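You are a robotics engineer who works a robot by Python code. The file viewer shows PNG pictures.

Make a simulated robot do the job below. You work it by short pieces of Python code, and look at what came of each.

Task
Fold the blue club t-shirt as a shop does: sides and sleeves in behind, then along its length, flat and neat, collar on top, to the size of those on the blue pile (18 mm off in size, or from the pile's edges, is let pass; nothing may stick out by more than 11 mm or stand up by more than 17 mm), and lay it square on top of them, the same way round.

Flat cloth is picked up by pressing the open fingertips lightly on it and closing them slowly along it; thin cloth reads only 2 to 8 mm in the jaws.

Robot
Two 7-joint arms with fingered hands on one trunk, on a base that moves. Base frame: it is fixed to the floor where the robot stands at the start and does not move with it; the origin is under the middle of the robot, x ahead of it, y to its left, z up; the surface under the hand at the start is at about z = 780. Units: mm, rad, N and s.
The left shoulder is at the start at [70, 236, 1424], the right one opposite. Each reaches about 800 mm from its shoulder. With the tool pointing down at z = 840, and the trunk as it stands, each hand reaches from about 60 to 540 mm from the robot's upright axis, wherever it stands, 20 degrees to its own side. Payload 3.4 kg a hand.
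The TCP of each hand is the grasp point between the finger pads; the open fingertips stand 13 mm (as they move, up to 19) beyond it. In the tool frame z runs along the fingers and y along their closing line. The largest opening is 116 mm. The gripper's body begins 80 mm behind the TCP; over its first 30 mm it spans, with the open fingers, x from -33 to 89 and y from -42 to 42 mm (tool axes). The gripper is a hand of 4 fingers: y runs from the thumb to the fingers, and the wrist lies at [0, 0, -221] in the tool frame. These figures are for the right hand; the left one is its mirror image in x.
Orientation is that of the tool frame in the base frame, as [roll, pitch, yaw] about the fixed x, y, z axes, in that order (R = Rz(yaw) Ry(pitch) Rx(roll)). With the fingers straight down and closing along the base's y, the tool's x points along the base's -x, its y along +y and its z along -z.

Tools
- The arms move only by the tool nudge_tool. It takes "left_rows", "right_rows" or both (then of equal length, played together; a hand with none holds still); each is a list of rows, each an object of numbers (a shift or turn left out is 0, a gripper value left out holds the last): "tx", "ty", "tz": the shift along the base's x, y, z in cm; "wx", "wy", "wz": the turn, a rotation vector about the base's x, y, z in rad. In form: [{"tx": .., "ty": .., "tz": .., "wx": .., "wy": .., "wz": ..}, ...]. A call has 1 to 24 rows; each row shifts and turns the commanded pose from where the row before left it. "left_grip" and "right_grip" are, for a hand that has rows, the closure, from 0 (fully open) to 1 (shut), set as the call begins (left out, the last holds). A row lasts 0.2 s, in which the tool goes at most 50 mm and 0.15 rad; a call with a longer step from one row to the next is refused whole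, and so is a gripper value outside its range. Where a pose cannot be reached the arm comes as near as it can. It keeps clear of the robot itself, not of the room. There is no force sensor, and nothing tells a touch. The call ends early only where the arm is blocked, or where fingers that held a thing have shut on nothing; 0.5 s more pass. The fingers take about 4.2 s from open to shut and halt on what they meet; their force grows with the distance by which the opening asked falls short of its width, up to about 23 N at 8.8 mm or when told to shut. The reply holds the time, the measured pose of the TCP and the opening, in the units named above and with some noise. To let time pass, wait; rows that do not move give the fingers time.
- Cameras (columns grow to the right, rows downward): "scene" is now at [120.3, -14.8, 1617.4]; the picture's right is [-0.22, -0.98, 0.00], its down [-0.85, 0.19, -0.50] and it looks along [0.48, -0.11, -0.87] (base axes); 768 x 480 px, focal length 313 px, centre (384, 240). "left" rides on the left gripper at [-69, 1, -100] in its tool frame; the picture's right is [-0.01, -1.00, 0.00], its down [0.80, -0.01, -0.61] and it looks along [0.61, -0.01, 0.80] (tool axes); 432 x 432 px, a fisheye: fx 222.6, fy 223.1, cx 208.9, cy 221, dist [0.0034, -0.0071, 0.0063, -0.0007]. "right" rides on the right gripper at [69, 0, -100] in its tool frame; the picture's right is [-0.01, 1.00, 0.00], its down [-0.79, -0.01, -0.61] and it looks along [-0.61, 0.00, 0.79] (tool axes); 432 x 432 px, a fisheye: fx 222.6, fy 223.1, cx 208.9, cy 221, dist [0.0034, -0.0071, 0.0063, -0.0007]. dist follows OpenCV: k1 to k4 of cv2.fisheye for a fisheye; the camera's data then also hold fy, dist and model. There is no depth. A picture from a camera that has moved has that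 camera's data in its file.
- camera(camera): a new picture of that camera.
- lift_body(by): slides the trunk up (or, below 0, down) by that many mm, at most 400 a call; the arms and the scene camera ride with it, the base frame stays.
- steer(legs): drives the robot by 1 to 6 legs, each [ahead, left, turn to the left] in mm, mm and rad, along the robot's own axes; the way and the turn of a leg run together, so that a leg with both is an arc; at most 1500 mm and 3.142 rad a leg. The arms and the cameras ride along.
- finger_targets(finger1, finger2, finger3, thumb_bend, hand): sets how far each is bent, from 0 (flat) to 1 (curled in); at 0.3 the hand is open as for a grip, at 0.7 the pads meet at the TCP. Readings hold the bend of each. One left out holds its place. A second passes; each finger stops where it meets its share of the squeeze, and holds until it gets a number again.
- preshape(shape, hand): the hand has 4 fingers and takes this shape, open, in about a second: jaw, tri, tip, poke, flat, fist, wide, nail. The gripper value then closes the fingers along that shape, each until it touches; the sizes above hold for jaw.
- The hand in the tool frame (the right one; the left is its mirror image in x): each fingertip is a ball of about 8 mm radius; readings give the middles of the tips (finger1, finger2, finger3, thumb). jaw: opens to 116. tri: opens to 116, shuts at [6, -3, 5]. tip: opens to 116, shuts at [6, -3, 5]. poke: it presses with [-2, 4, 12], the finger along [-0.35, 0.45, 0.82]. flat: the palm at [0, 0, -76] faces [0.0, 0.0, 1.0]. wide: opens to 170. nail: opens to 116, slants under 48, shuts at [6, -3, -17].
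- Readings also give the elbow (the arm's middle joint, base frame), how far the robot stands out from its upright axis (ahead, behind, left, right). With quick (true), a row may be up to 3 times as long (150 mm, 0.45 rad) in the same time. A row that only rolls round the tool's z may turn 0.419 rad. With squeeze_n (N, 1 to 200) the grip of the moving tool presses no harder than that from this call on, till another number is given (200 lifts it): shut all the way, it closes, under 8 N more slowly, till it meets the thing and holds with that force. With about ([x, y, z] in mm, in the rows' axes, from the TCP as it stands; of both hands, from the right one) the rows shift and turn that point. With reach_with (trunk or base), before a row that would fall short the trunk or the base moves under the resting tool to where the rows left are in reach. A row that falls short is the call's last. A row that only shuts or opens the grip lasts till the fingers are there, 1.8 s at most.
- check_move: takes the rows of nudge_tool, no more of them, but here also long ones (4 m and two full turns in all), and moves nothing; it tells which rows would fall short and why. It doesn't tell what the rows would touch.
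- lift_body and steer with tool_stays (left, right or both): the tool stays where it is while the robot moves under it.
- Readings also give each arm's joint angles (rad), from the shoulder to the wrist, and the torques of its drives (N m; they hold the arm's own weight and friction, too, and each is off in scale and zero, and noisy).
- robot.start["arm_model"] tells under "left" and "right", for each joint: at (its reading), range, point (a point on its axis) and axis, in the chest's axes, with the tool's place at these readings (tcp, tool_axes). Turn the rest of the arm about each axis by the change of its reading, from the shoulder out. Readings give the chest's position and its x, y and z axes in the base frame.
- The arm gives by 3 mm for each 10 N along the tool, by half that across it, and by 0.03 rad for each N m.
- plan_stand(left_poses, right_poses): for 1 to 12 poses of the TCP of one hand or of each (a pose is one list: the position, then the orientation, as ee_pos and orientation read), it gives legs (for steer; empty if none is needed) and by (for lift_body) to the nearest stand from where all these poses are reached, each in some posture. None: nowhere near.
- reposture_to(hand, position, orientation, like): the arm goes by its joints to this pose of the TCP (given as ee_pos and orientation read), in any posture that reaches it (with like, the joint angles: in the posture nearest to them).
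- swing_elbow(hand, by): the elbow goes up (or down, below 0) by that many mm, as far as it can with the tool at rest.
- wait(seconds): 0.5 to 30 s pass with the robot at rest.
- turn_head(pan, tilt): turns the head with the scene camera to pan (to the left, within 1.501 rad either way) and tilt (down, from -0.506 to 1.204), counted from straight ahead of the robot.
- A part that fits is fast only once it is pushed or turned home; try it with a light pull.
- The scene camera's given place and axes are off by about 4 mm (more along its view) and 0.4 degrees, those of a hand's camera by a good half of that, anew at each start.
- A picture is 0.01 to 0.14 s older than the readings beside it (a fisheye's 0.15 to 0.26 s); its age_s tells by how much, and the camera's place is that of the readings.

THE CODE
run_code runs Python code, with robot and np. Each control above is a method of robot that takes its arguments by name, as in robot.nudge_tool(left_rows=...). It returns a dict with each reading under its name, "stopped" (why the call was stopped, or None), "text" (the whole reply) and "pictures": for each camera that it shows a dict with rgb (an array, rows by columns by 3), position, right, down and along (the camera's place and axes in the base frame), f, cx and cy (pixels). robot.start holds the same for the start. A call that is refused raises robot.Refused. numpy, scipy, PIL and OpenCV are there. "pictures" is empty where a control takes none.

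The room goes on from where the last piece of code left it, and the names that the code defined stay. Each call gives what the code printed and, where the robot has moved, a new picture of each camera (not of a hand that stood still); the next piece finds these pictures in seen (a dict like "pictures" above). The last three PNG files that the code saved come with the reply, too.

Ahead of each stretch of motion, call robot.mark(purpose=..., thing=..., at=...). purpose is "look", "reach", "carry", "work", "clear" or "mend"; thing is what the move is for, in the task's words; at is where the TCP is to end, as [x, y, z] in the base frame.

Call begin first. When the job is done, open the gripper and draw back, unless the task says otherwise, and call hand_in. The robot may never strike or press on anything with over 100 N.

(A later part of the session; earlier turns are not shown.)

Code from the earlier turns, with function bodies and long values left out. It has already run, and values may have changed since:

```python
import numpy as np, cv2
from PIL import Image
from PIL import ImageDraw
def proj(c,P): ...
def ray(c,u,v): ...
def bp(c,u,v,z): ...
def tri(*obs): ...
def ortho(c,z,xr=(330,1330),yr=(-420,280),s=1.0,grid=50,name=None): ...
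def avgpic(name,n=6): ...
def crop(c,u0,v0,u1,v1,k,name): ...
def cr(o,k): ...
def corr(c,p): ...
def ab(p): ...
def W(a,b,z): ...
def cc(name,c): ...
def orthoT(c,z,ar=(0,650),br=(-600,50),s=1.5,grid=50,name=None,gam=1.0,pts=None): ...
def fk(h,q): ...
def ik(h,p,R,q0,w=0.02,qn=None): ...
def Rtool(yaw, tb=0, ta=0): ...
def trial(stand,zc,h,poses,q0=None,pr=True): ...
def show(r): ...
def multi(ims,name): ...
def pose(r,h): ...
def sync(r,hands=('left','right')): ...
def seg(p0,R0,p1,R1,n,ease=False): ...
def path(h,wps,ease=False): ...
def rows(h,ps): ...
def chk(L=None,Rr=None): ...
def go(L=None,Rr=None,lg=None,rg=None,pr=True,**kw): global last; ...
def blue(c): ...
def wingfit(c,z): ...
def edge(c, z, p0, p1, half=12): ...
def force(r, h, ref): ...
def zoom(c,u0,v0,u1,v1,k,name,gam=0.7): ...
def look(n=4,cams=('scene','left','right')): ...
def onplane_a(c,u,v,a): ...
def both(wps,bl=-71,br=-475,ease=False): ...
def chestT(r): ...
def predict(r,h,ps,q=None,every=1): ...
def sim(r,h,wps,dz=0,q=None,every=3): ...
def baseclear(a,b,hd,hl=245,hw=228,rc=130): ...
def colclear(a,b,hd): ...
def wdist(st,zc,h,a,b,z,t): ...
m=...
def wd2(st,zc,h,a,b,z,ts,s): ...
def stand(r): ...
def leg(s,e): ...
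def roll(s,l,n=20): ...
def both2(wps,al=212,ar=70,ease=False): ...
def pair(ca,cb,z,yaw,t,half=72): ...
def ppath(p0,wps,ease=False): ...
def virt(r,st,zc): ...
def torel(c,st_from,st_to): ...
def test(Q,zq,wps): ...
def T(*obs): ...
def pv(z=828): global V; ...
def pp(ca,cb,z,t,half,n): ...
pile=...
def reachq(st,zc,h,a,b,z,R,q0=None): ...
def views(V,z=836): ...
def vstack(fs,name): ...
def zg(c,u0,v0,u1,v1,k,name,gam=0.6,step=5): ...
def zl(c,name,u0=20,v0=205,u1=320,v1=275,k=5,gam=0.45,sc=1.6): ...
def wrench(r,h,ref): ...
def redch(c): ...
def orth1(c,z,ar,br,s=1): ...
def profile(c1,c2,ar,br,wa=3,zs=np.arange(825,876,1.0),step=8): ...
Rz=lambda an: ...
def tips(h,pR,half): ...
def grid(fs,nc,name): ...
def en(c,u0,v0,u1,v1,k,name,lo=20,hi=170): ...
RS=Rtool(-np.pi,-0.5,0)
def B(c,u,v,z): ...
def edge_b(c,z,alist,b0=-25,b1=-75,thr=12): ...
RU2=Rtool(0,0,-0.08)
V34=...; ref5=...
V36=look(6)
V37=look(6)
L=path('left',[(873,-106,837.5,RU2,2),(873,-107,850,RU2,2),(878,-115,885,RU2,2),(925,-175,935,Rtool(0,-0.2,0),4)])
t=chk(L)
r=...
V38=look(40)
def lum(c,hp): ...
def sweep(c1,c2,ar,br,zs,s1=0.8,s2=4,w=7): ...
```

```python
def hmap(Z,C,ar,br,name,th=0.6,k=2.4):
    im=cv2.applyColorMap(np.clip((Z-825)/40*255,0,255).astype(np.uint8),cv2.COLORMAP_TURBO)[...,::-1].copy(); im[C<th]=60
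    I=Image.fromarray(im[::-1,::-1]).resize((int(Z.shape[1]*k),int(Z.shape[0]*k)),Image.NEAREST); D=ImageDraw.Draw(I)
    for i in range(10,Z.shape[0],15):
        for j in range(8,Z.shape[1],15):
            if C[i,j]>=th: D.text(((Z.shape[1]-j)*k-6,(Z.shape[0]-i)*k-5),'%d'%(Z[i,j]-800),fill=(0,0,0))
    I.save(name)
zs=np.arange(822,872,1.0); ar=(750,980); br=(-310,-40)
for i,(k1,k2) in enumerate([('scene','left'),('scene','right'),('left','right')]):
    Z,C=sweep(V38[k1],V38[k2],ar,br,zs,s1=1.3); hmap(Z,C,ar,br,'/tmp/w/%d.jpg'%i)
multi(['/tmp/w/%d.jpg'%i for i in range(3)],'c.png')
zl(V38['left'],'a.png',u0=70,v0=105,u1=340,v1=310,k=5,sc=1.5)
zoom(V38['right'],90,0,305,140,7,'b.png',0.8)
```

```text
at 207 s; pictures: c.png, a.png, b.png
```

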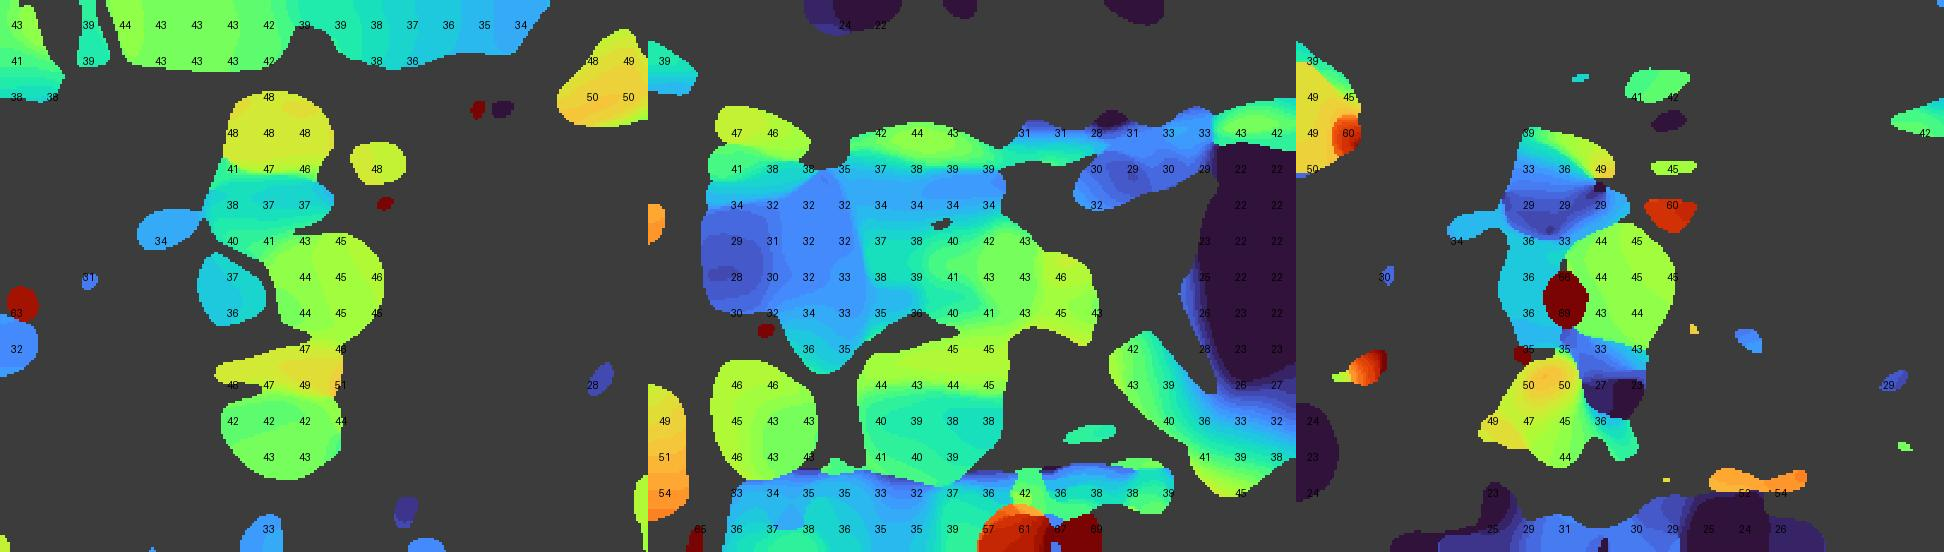

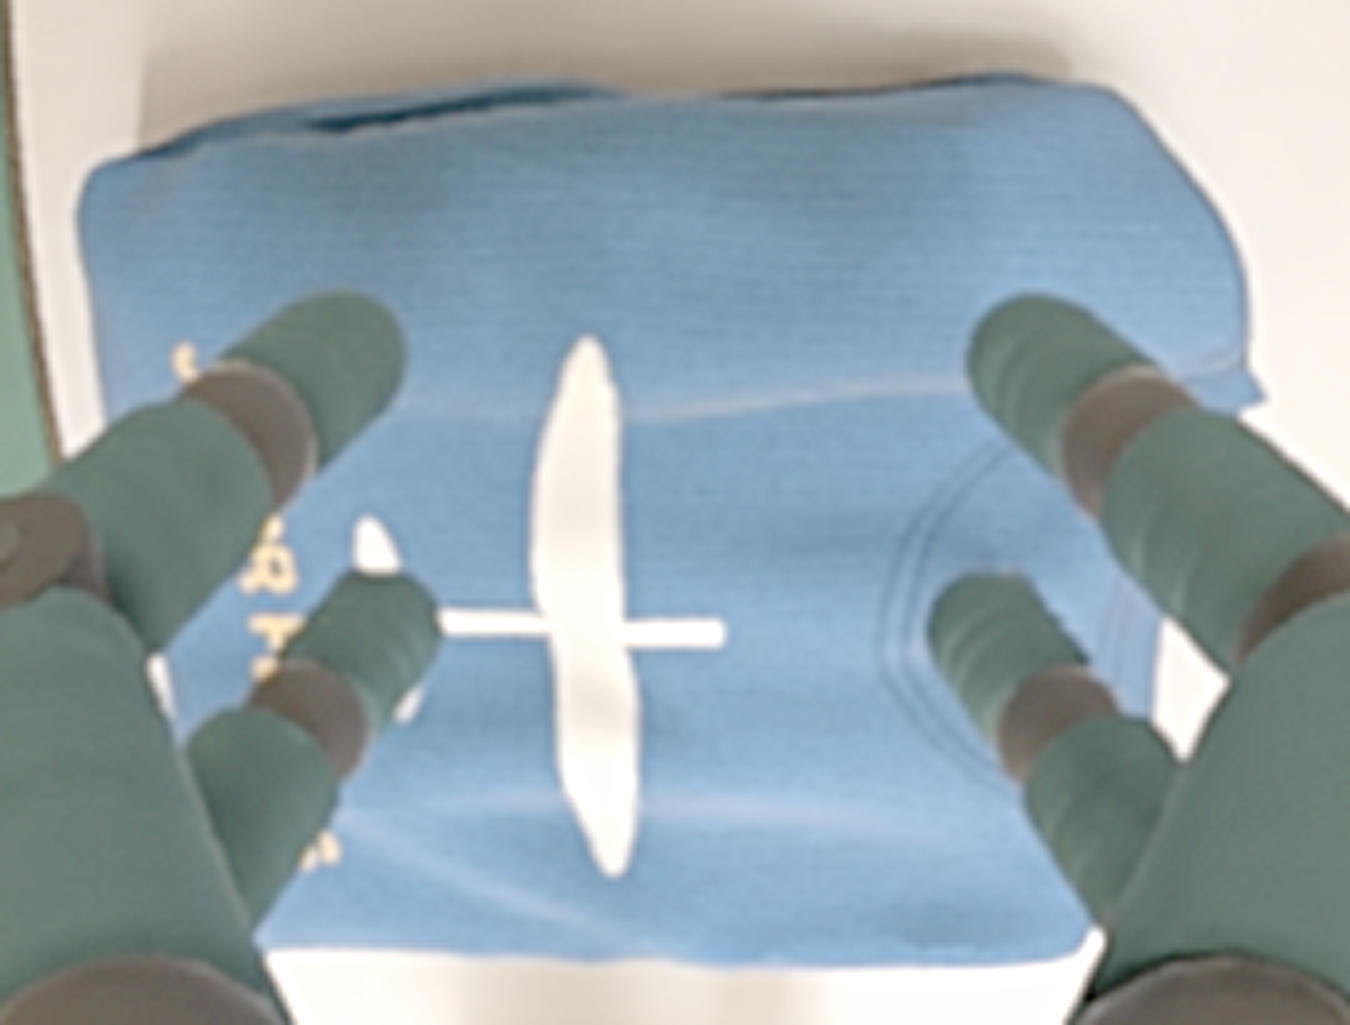

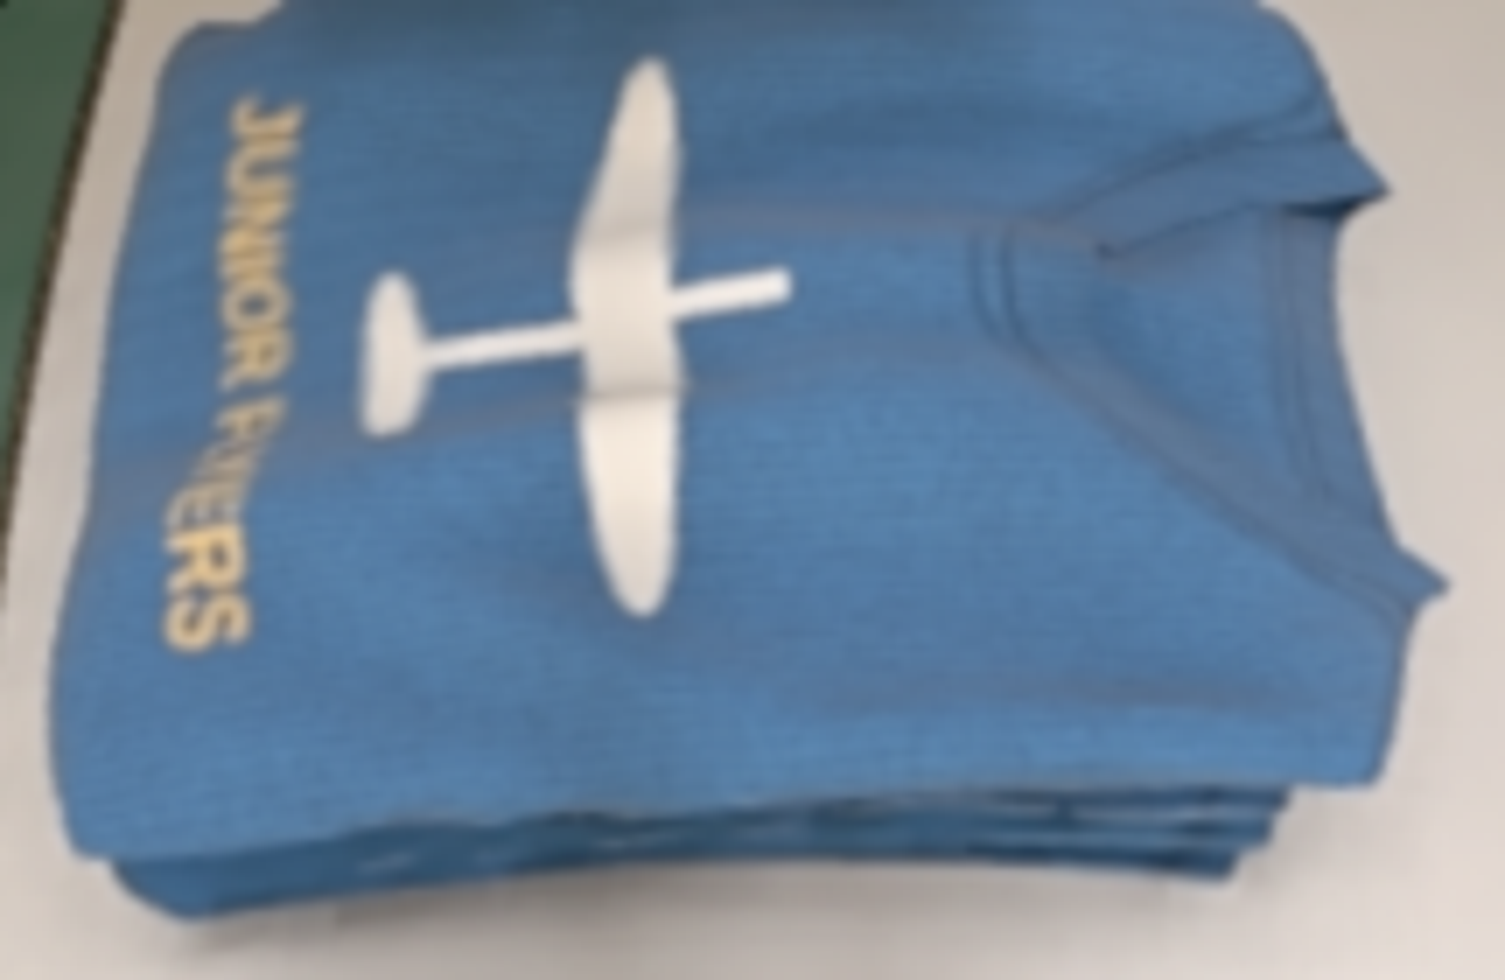

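```python
print({k:v for k,v in r.items() if k not in ('text','pictures')})
L = path('left',[(900,-60,990,Rtool(0,-0.2,0),5)])
print(L)
print(chk(L,None))
```

```text
{'stopped': None, 'clock': 206.6, 'left_ee_pos': [1342.8, 166.2, 934.8], 'left_orientation': [-3.142, 0.201, -3.004], 'left_opening': 59.8, 'left_shape': 'jaw', 'left_bend': [0.5, 0.5, 0.49, 0.5], 'left_fingertips': [[-18.1, 37.7, 4.9], [19.1, 38.6, 3.9], [19.0, -38.3, 5.1], [-19.3, -38.2, 4.8]], 'left_joint angles': [1.353, 0.721, -1.389, 1.344, -1.941, 1.59, 0.115], 'left_joint torques': [12.41, 1.27, 6.1, 1.11, -0.26, -0.11, 0.08], 'left_elbow': [1262.0, 465.0, 1159.0], 'right_ee_pos': [1087.9, 116.9, 965.4], 'right_orientation': [3.142, -0.501, 0.136], 'right_opening': 34.9, 'right_shape': 'jaw', 'right_bend': [0.58, 0.58, 0.58, 0.58], 'right_fingertips': [[19.5, 26.2, 4.8], [-18.6, 24.9, 4.8], [-19.0, -24.8, 4.9], [18.6, -25.9, 5.4]], 'right_joint angles': [1.422, 0.475, -1.541, 1.836, 1.281, -1.086, 1.888], 'right_joint torques': [11.96, 0.19, 7.44, 0.5, -0.23, 0.47, 0.07], 'right_elbow': [691.0, 8.0, 1166.0], "left joints allow a turn about the tool's z of": [3.142, -2.967], 'trunk travel left (down, up)': [-710.0, 230.0], 'robot x, y, heading': [774.1, 465.1, -0.934], 'stands out': [650.0, 260.0, 460.0, 390.0], 'chest position': [774.5, 464.7, 1202.5], 'chest axes': [[0.5887, -0.8084, -0.0031], [0.8084, 0.5887, -0.0008], [0.0025, -0.002, 1.0]], 'head pan, tilt': [0.119, 1.049]}
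[(array([1334.96313922,  189.30246102,  946.        ]), array([[-9.70749185e-01, -1.37562405e-01,  1.96780602e-01],
       [-1.34820315e-01,  9.90493102e-01,  2.73294309e-02],
       [-1.98669331e-01,  9.92540519e-18, -9.80066578e-01]])), (array([1326.8467384 ,  211.39599034,  957.        ]), array([[-9.70749185e-01, -1.37562405e-01,  1.96780602e-01],
       [-1.34820315e-01,  9.90493102e-01,  2.73294309e-02],
       [-1.98669331e-01,  1.08778386e-17, -9.80066578e-01]])), (array([1318.73033758,  233.48951965,  968.        ]), array([[-9.70749185e-01, -1.37562405e-01,  1.96780602e-01],
       [-1.34820315e-01,  9.90493102e-01,  2.73294309e-02],
       [-1.98669331e-01,  1.18302721e-17, -9.80066578e-01]])), (array([1310.61393676,  255.58304897,  979.        ]), array([[-9.70749185e-01, -1.37562405e-01,  1.96780602e-01],
       [-1.34820315e-01,  9.90493102e-01,  2.73294309e-02],
       [-1.98669331e-01,  1.27827055e-17, -9.80066578e-01]])), (array([1302.49753594,  277.67657829,  990.        ]), array([[-9.70749185e-01, -1.37562405e-01,  1.96780602e-01],
       [-1.34820315e-01,  9.90493102e-01,  2.73294309e-02],
       [-1.98669331e-01,  1.37351389e-17, -9.80066578e-01]]))]
every row is in reach
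left fingertips at the last pose, as now bent (base frame): [[1317.0, 317.0, 988.0], [1280.0, 312.0, 982.0], [1291.0, 237.0, 981.0], [1327.0, 242.0, 988.0]]
every row is in reach
left fingertips at the last pose, as now bent (base frame): [[1317.0, 317.0, 988.0], [1280.0, 312.0, 982.0], [1291.0, 237.0, 981.0], [1327.0, 242.0, 988.0]]
at 207 s; pictures: scene
```

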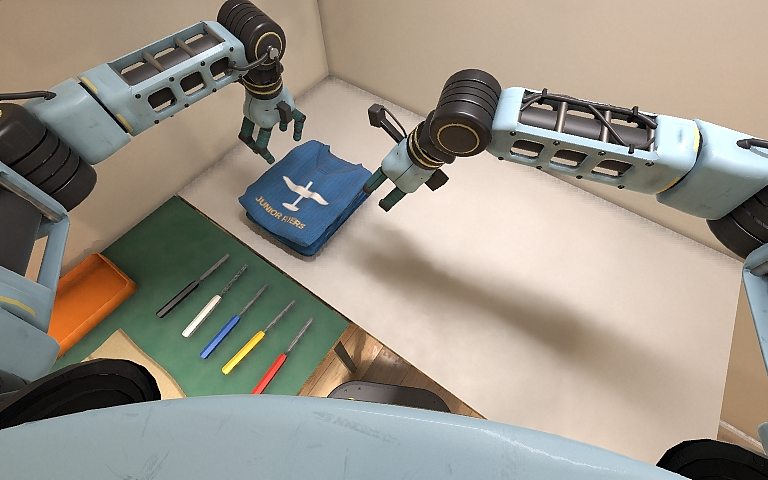

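```python
L = path('left',[(900,-60,1000,Rtool(0,-0.2,0),7)],ease=True)
Rr = path('right',[(635,-175,1000,RS,7)],ease=True)
t=chk(L,Rr)
if 'every row is in reach' in t:
    robot.mark(purpose='clear',thing='blue club t-shirt on the blue pile',at=[float(x) for x in W(900,-60,1000)])
    r=go(L,Rr,lg=0,rg=0)
    print(r['left_opening'], r['right_opening'], r['stopped'])
```

```text
every row is in reach
left fingertips at the last pose, as now bent (base frame): [[1317.0, 317.0, 998.0], [1280.0, 312.0, 992.0], [1290.0, 237.0, 991.0], [1327.0, 242.0, 998.0]]
right fingertips at the last pose, as now bent (base frame): [[1078.0, 105.0, 1005.0], [1045.0, 101.0, 987.0], [1038.0, 151.0, 987.0], [1070.0, 156.0, 1004.0]]
left ab [900. -61.] z 999.6 rpy [-3.14, 0.201, -3.004] open 115.9 elbow [916. 238.] 1183.0 q [1.374, 1.133, -1.293, 1.939, -1.812, 1.745, 0.271] tq [9.68, 0.51, 6.59, 0.07, -0.12, 0.08, -0.01]
right ab [ 635.8 -174.9] z 1000.1 rpy [3.142, -0.501, 0.136] open 115.9 elbow [ 231. -246.] 1180.0 q [1.468, 0.569, -1.491, 1.995, 1.323, -1.157, 1.944] tq [12.17, 0.84, 7.51, 0.81, -0.21, 0.38, 0.14]
base [402.4 198.3] -1.072 chest [774.3, 465.0, 1202.5] out [550.0, 260.0, 540.0, 420.0] t 208.6 stopped None
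  left meas-cmd [-0.  -1.  -0.4] [-0.002 -0.001 -0.001] tips [[-18.9, 65.9, 5.4], [19.8, 67.0, 5.4], [18.8, -66.0, 4.4], [-18.7, -65.4, 5.0]]
  right meas-cmd [0.8 0.1 0.1] [ 0.    -0.001 -0.002] tips [[19.2, 66.6, 5.0], [-19.1, 65.2, 5.8], [-19.0, -65.8, 5.3], [18.1, -66.9, 5.0]]
115.9 115.9 None
at 209 s; pictures: scene, right, left
```

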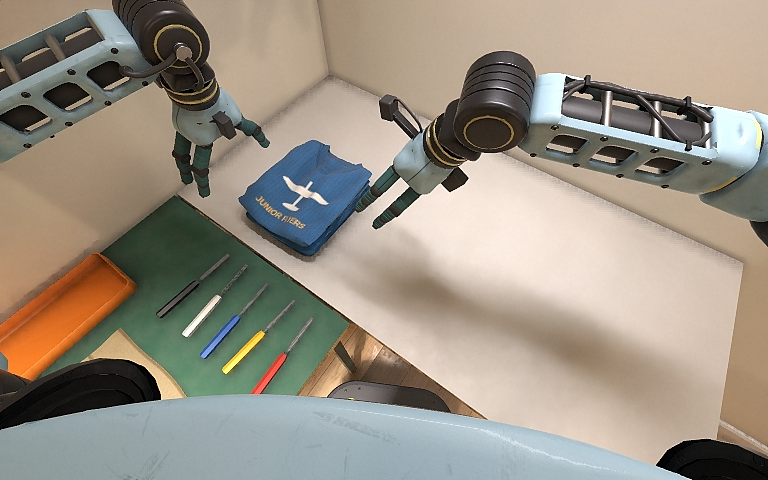

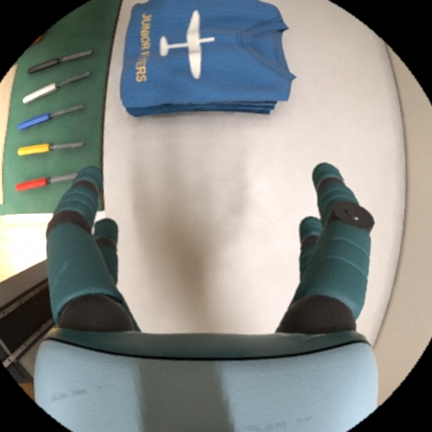

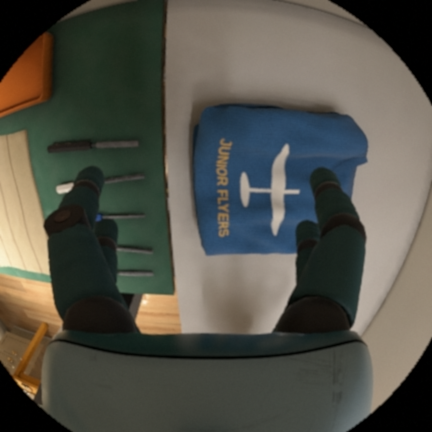

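```python
from PIL import Image
import cv2
def av(k,n=4):
    return np.mean([robot.camera(camera=k)['pictures'][k]['rgb'].astype(float) for _ in range(n)],0).clip(0,255).astype(np.uint8)
s=av('scene'); l=av('left'); rr=av('right')
Image.fromarray(cv2.resize(s[120:275,220:395],None,fx=5,fy=5,interpolation=cv2.INTER_CUBIC)).save('fin_s.png')
Image.fromarray(cv2.resize(l[85:275,175:390],None,fx=4,fy=4,interpolation=cv2.INTER_CUBIC)).save('fin_l.png')
Image.fromarray(cv2.resize(rr[0:135,100:315],None,fx=4,fy=4,interpolation=cv2.INTER_CUBIC)).save('fin_r.png')
```

```text
at 209 s; pictures: fin_s.png, fin_l.png, fin_r.png
```

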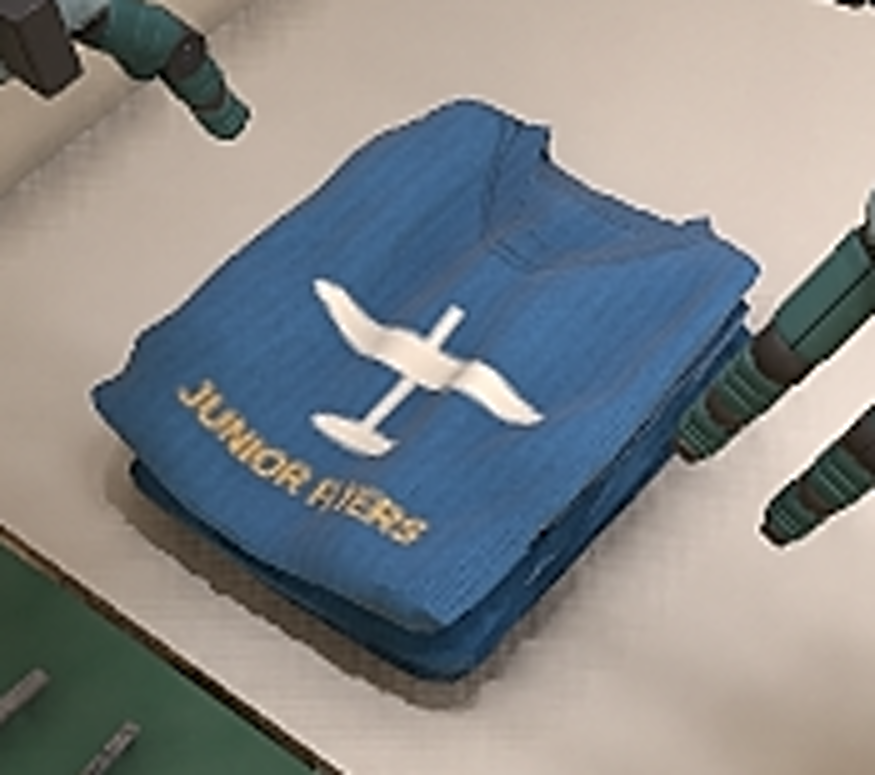

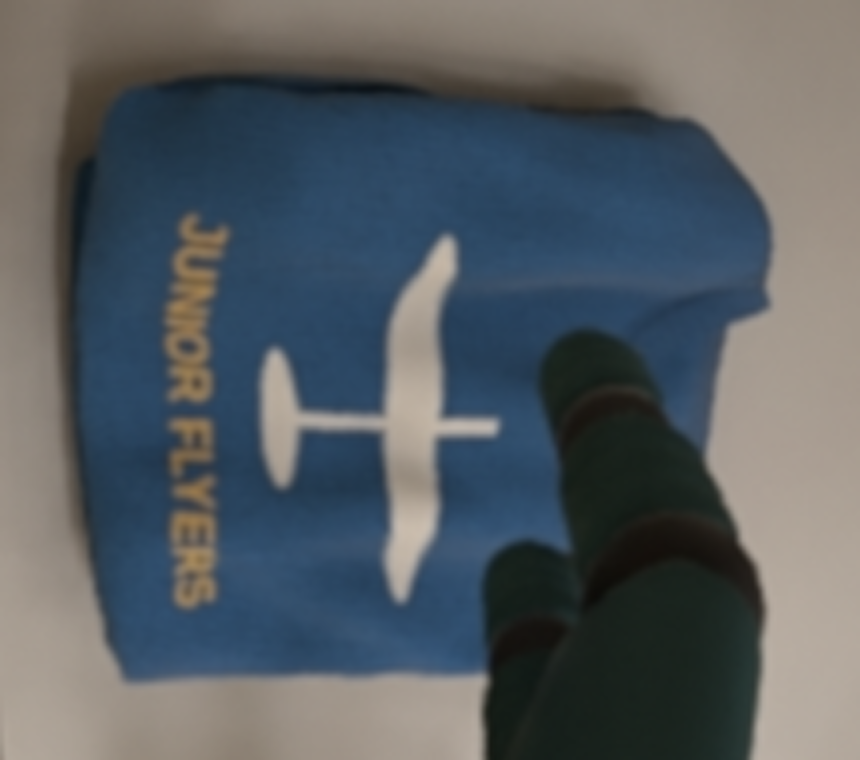

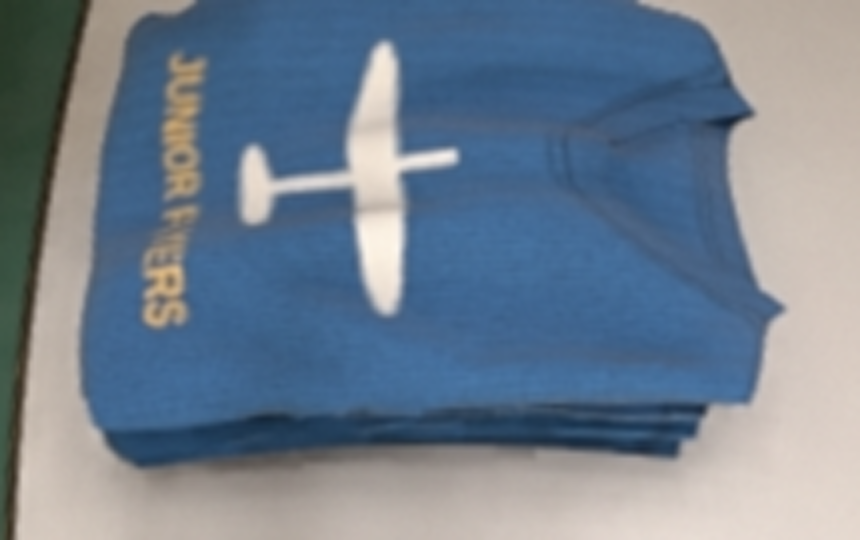

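Request:
hand_in()

```text
Handed in.
```

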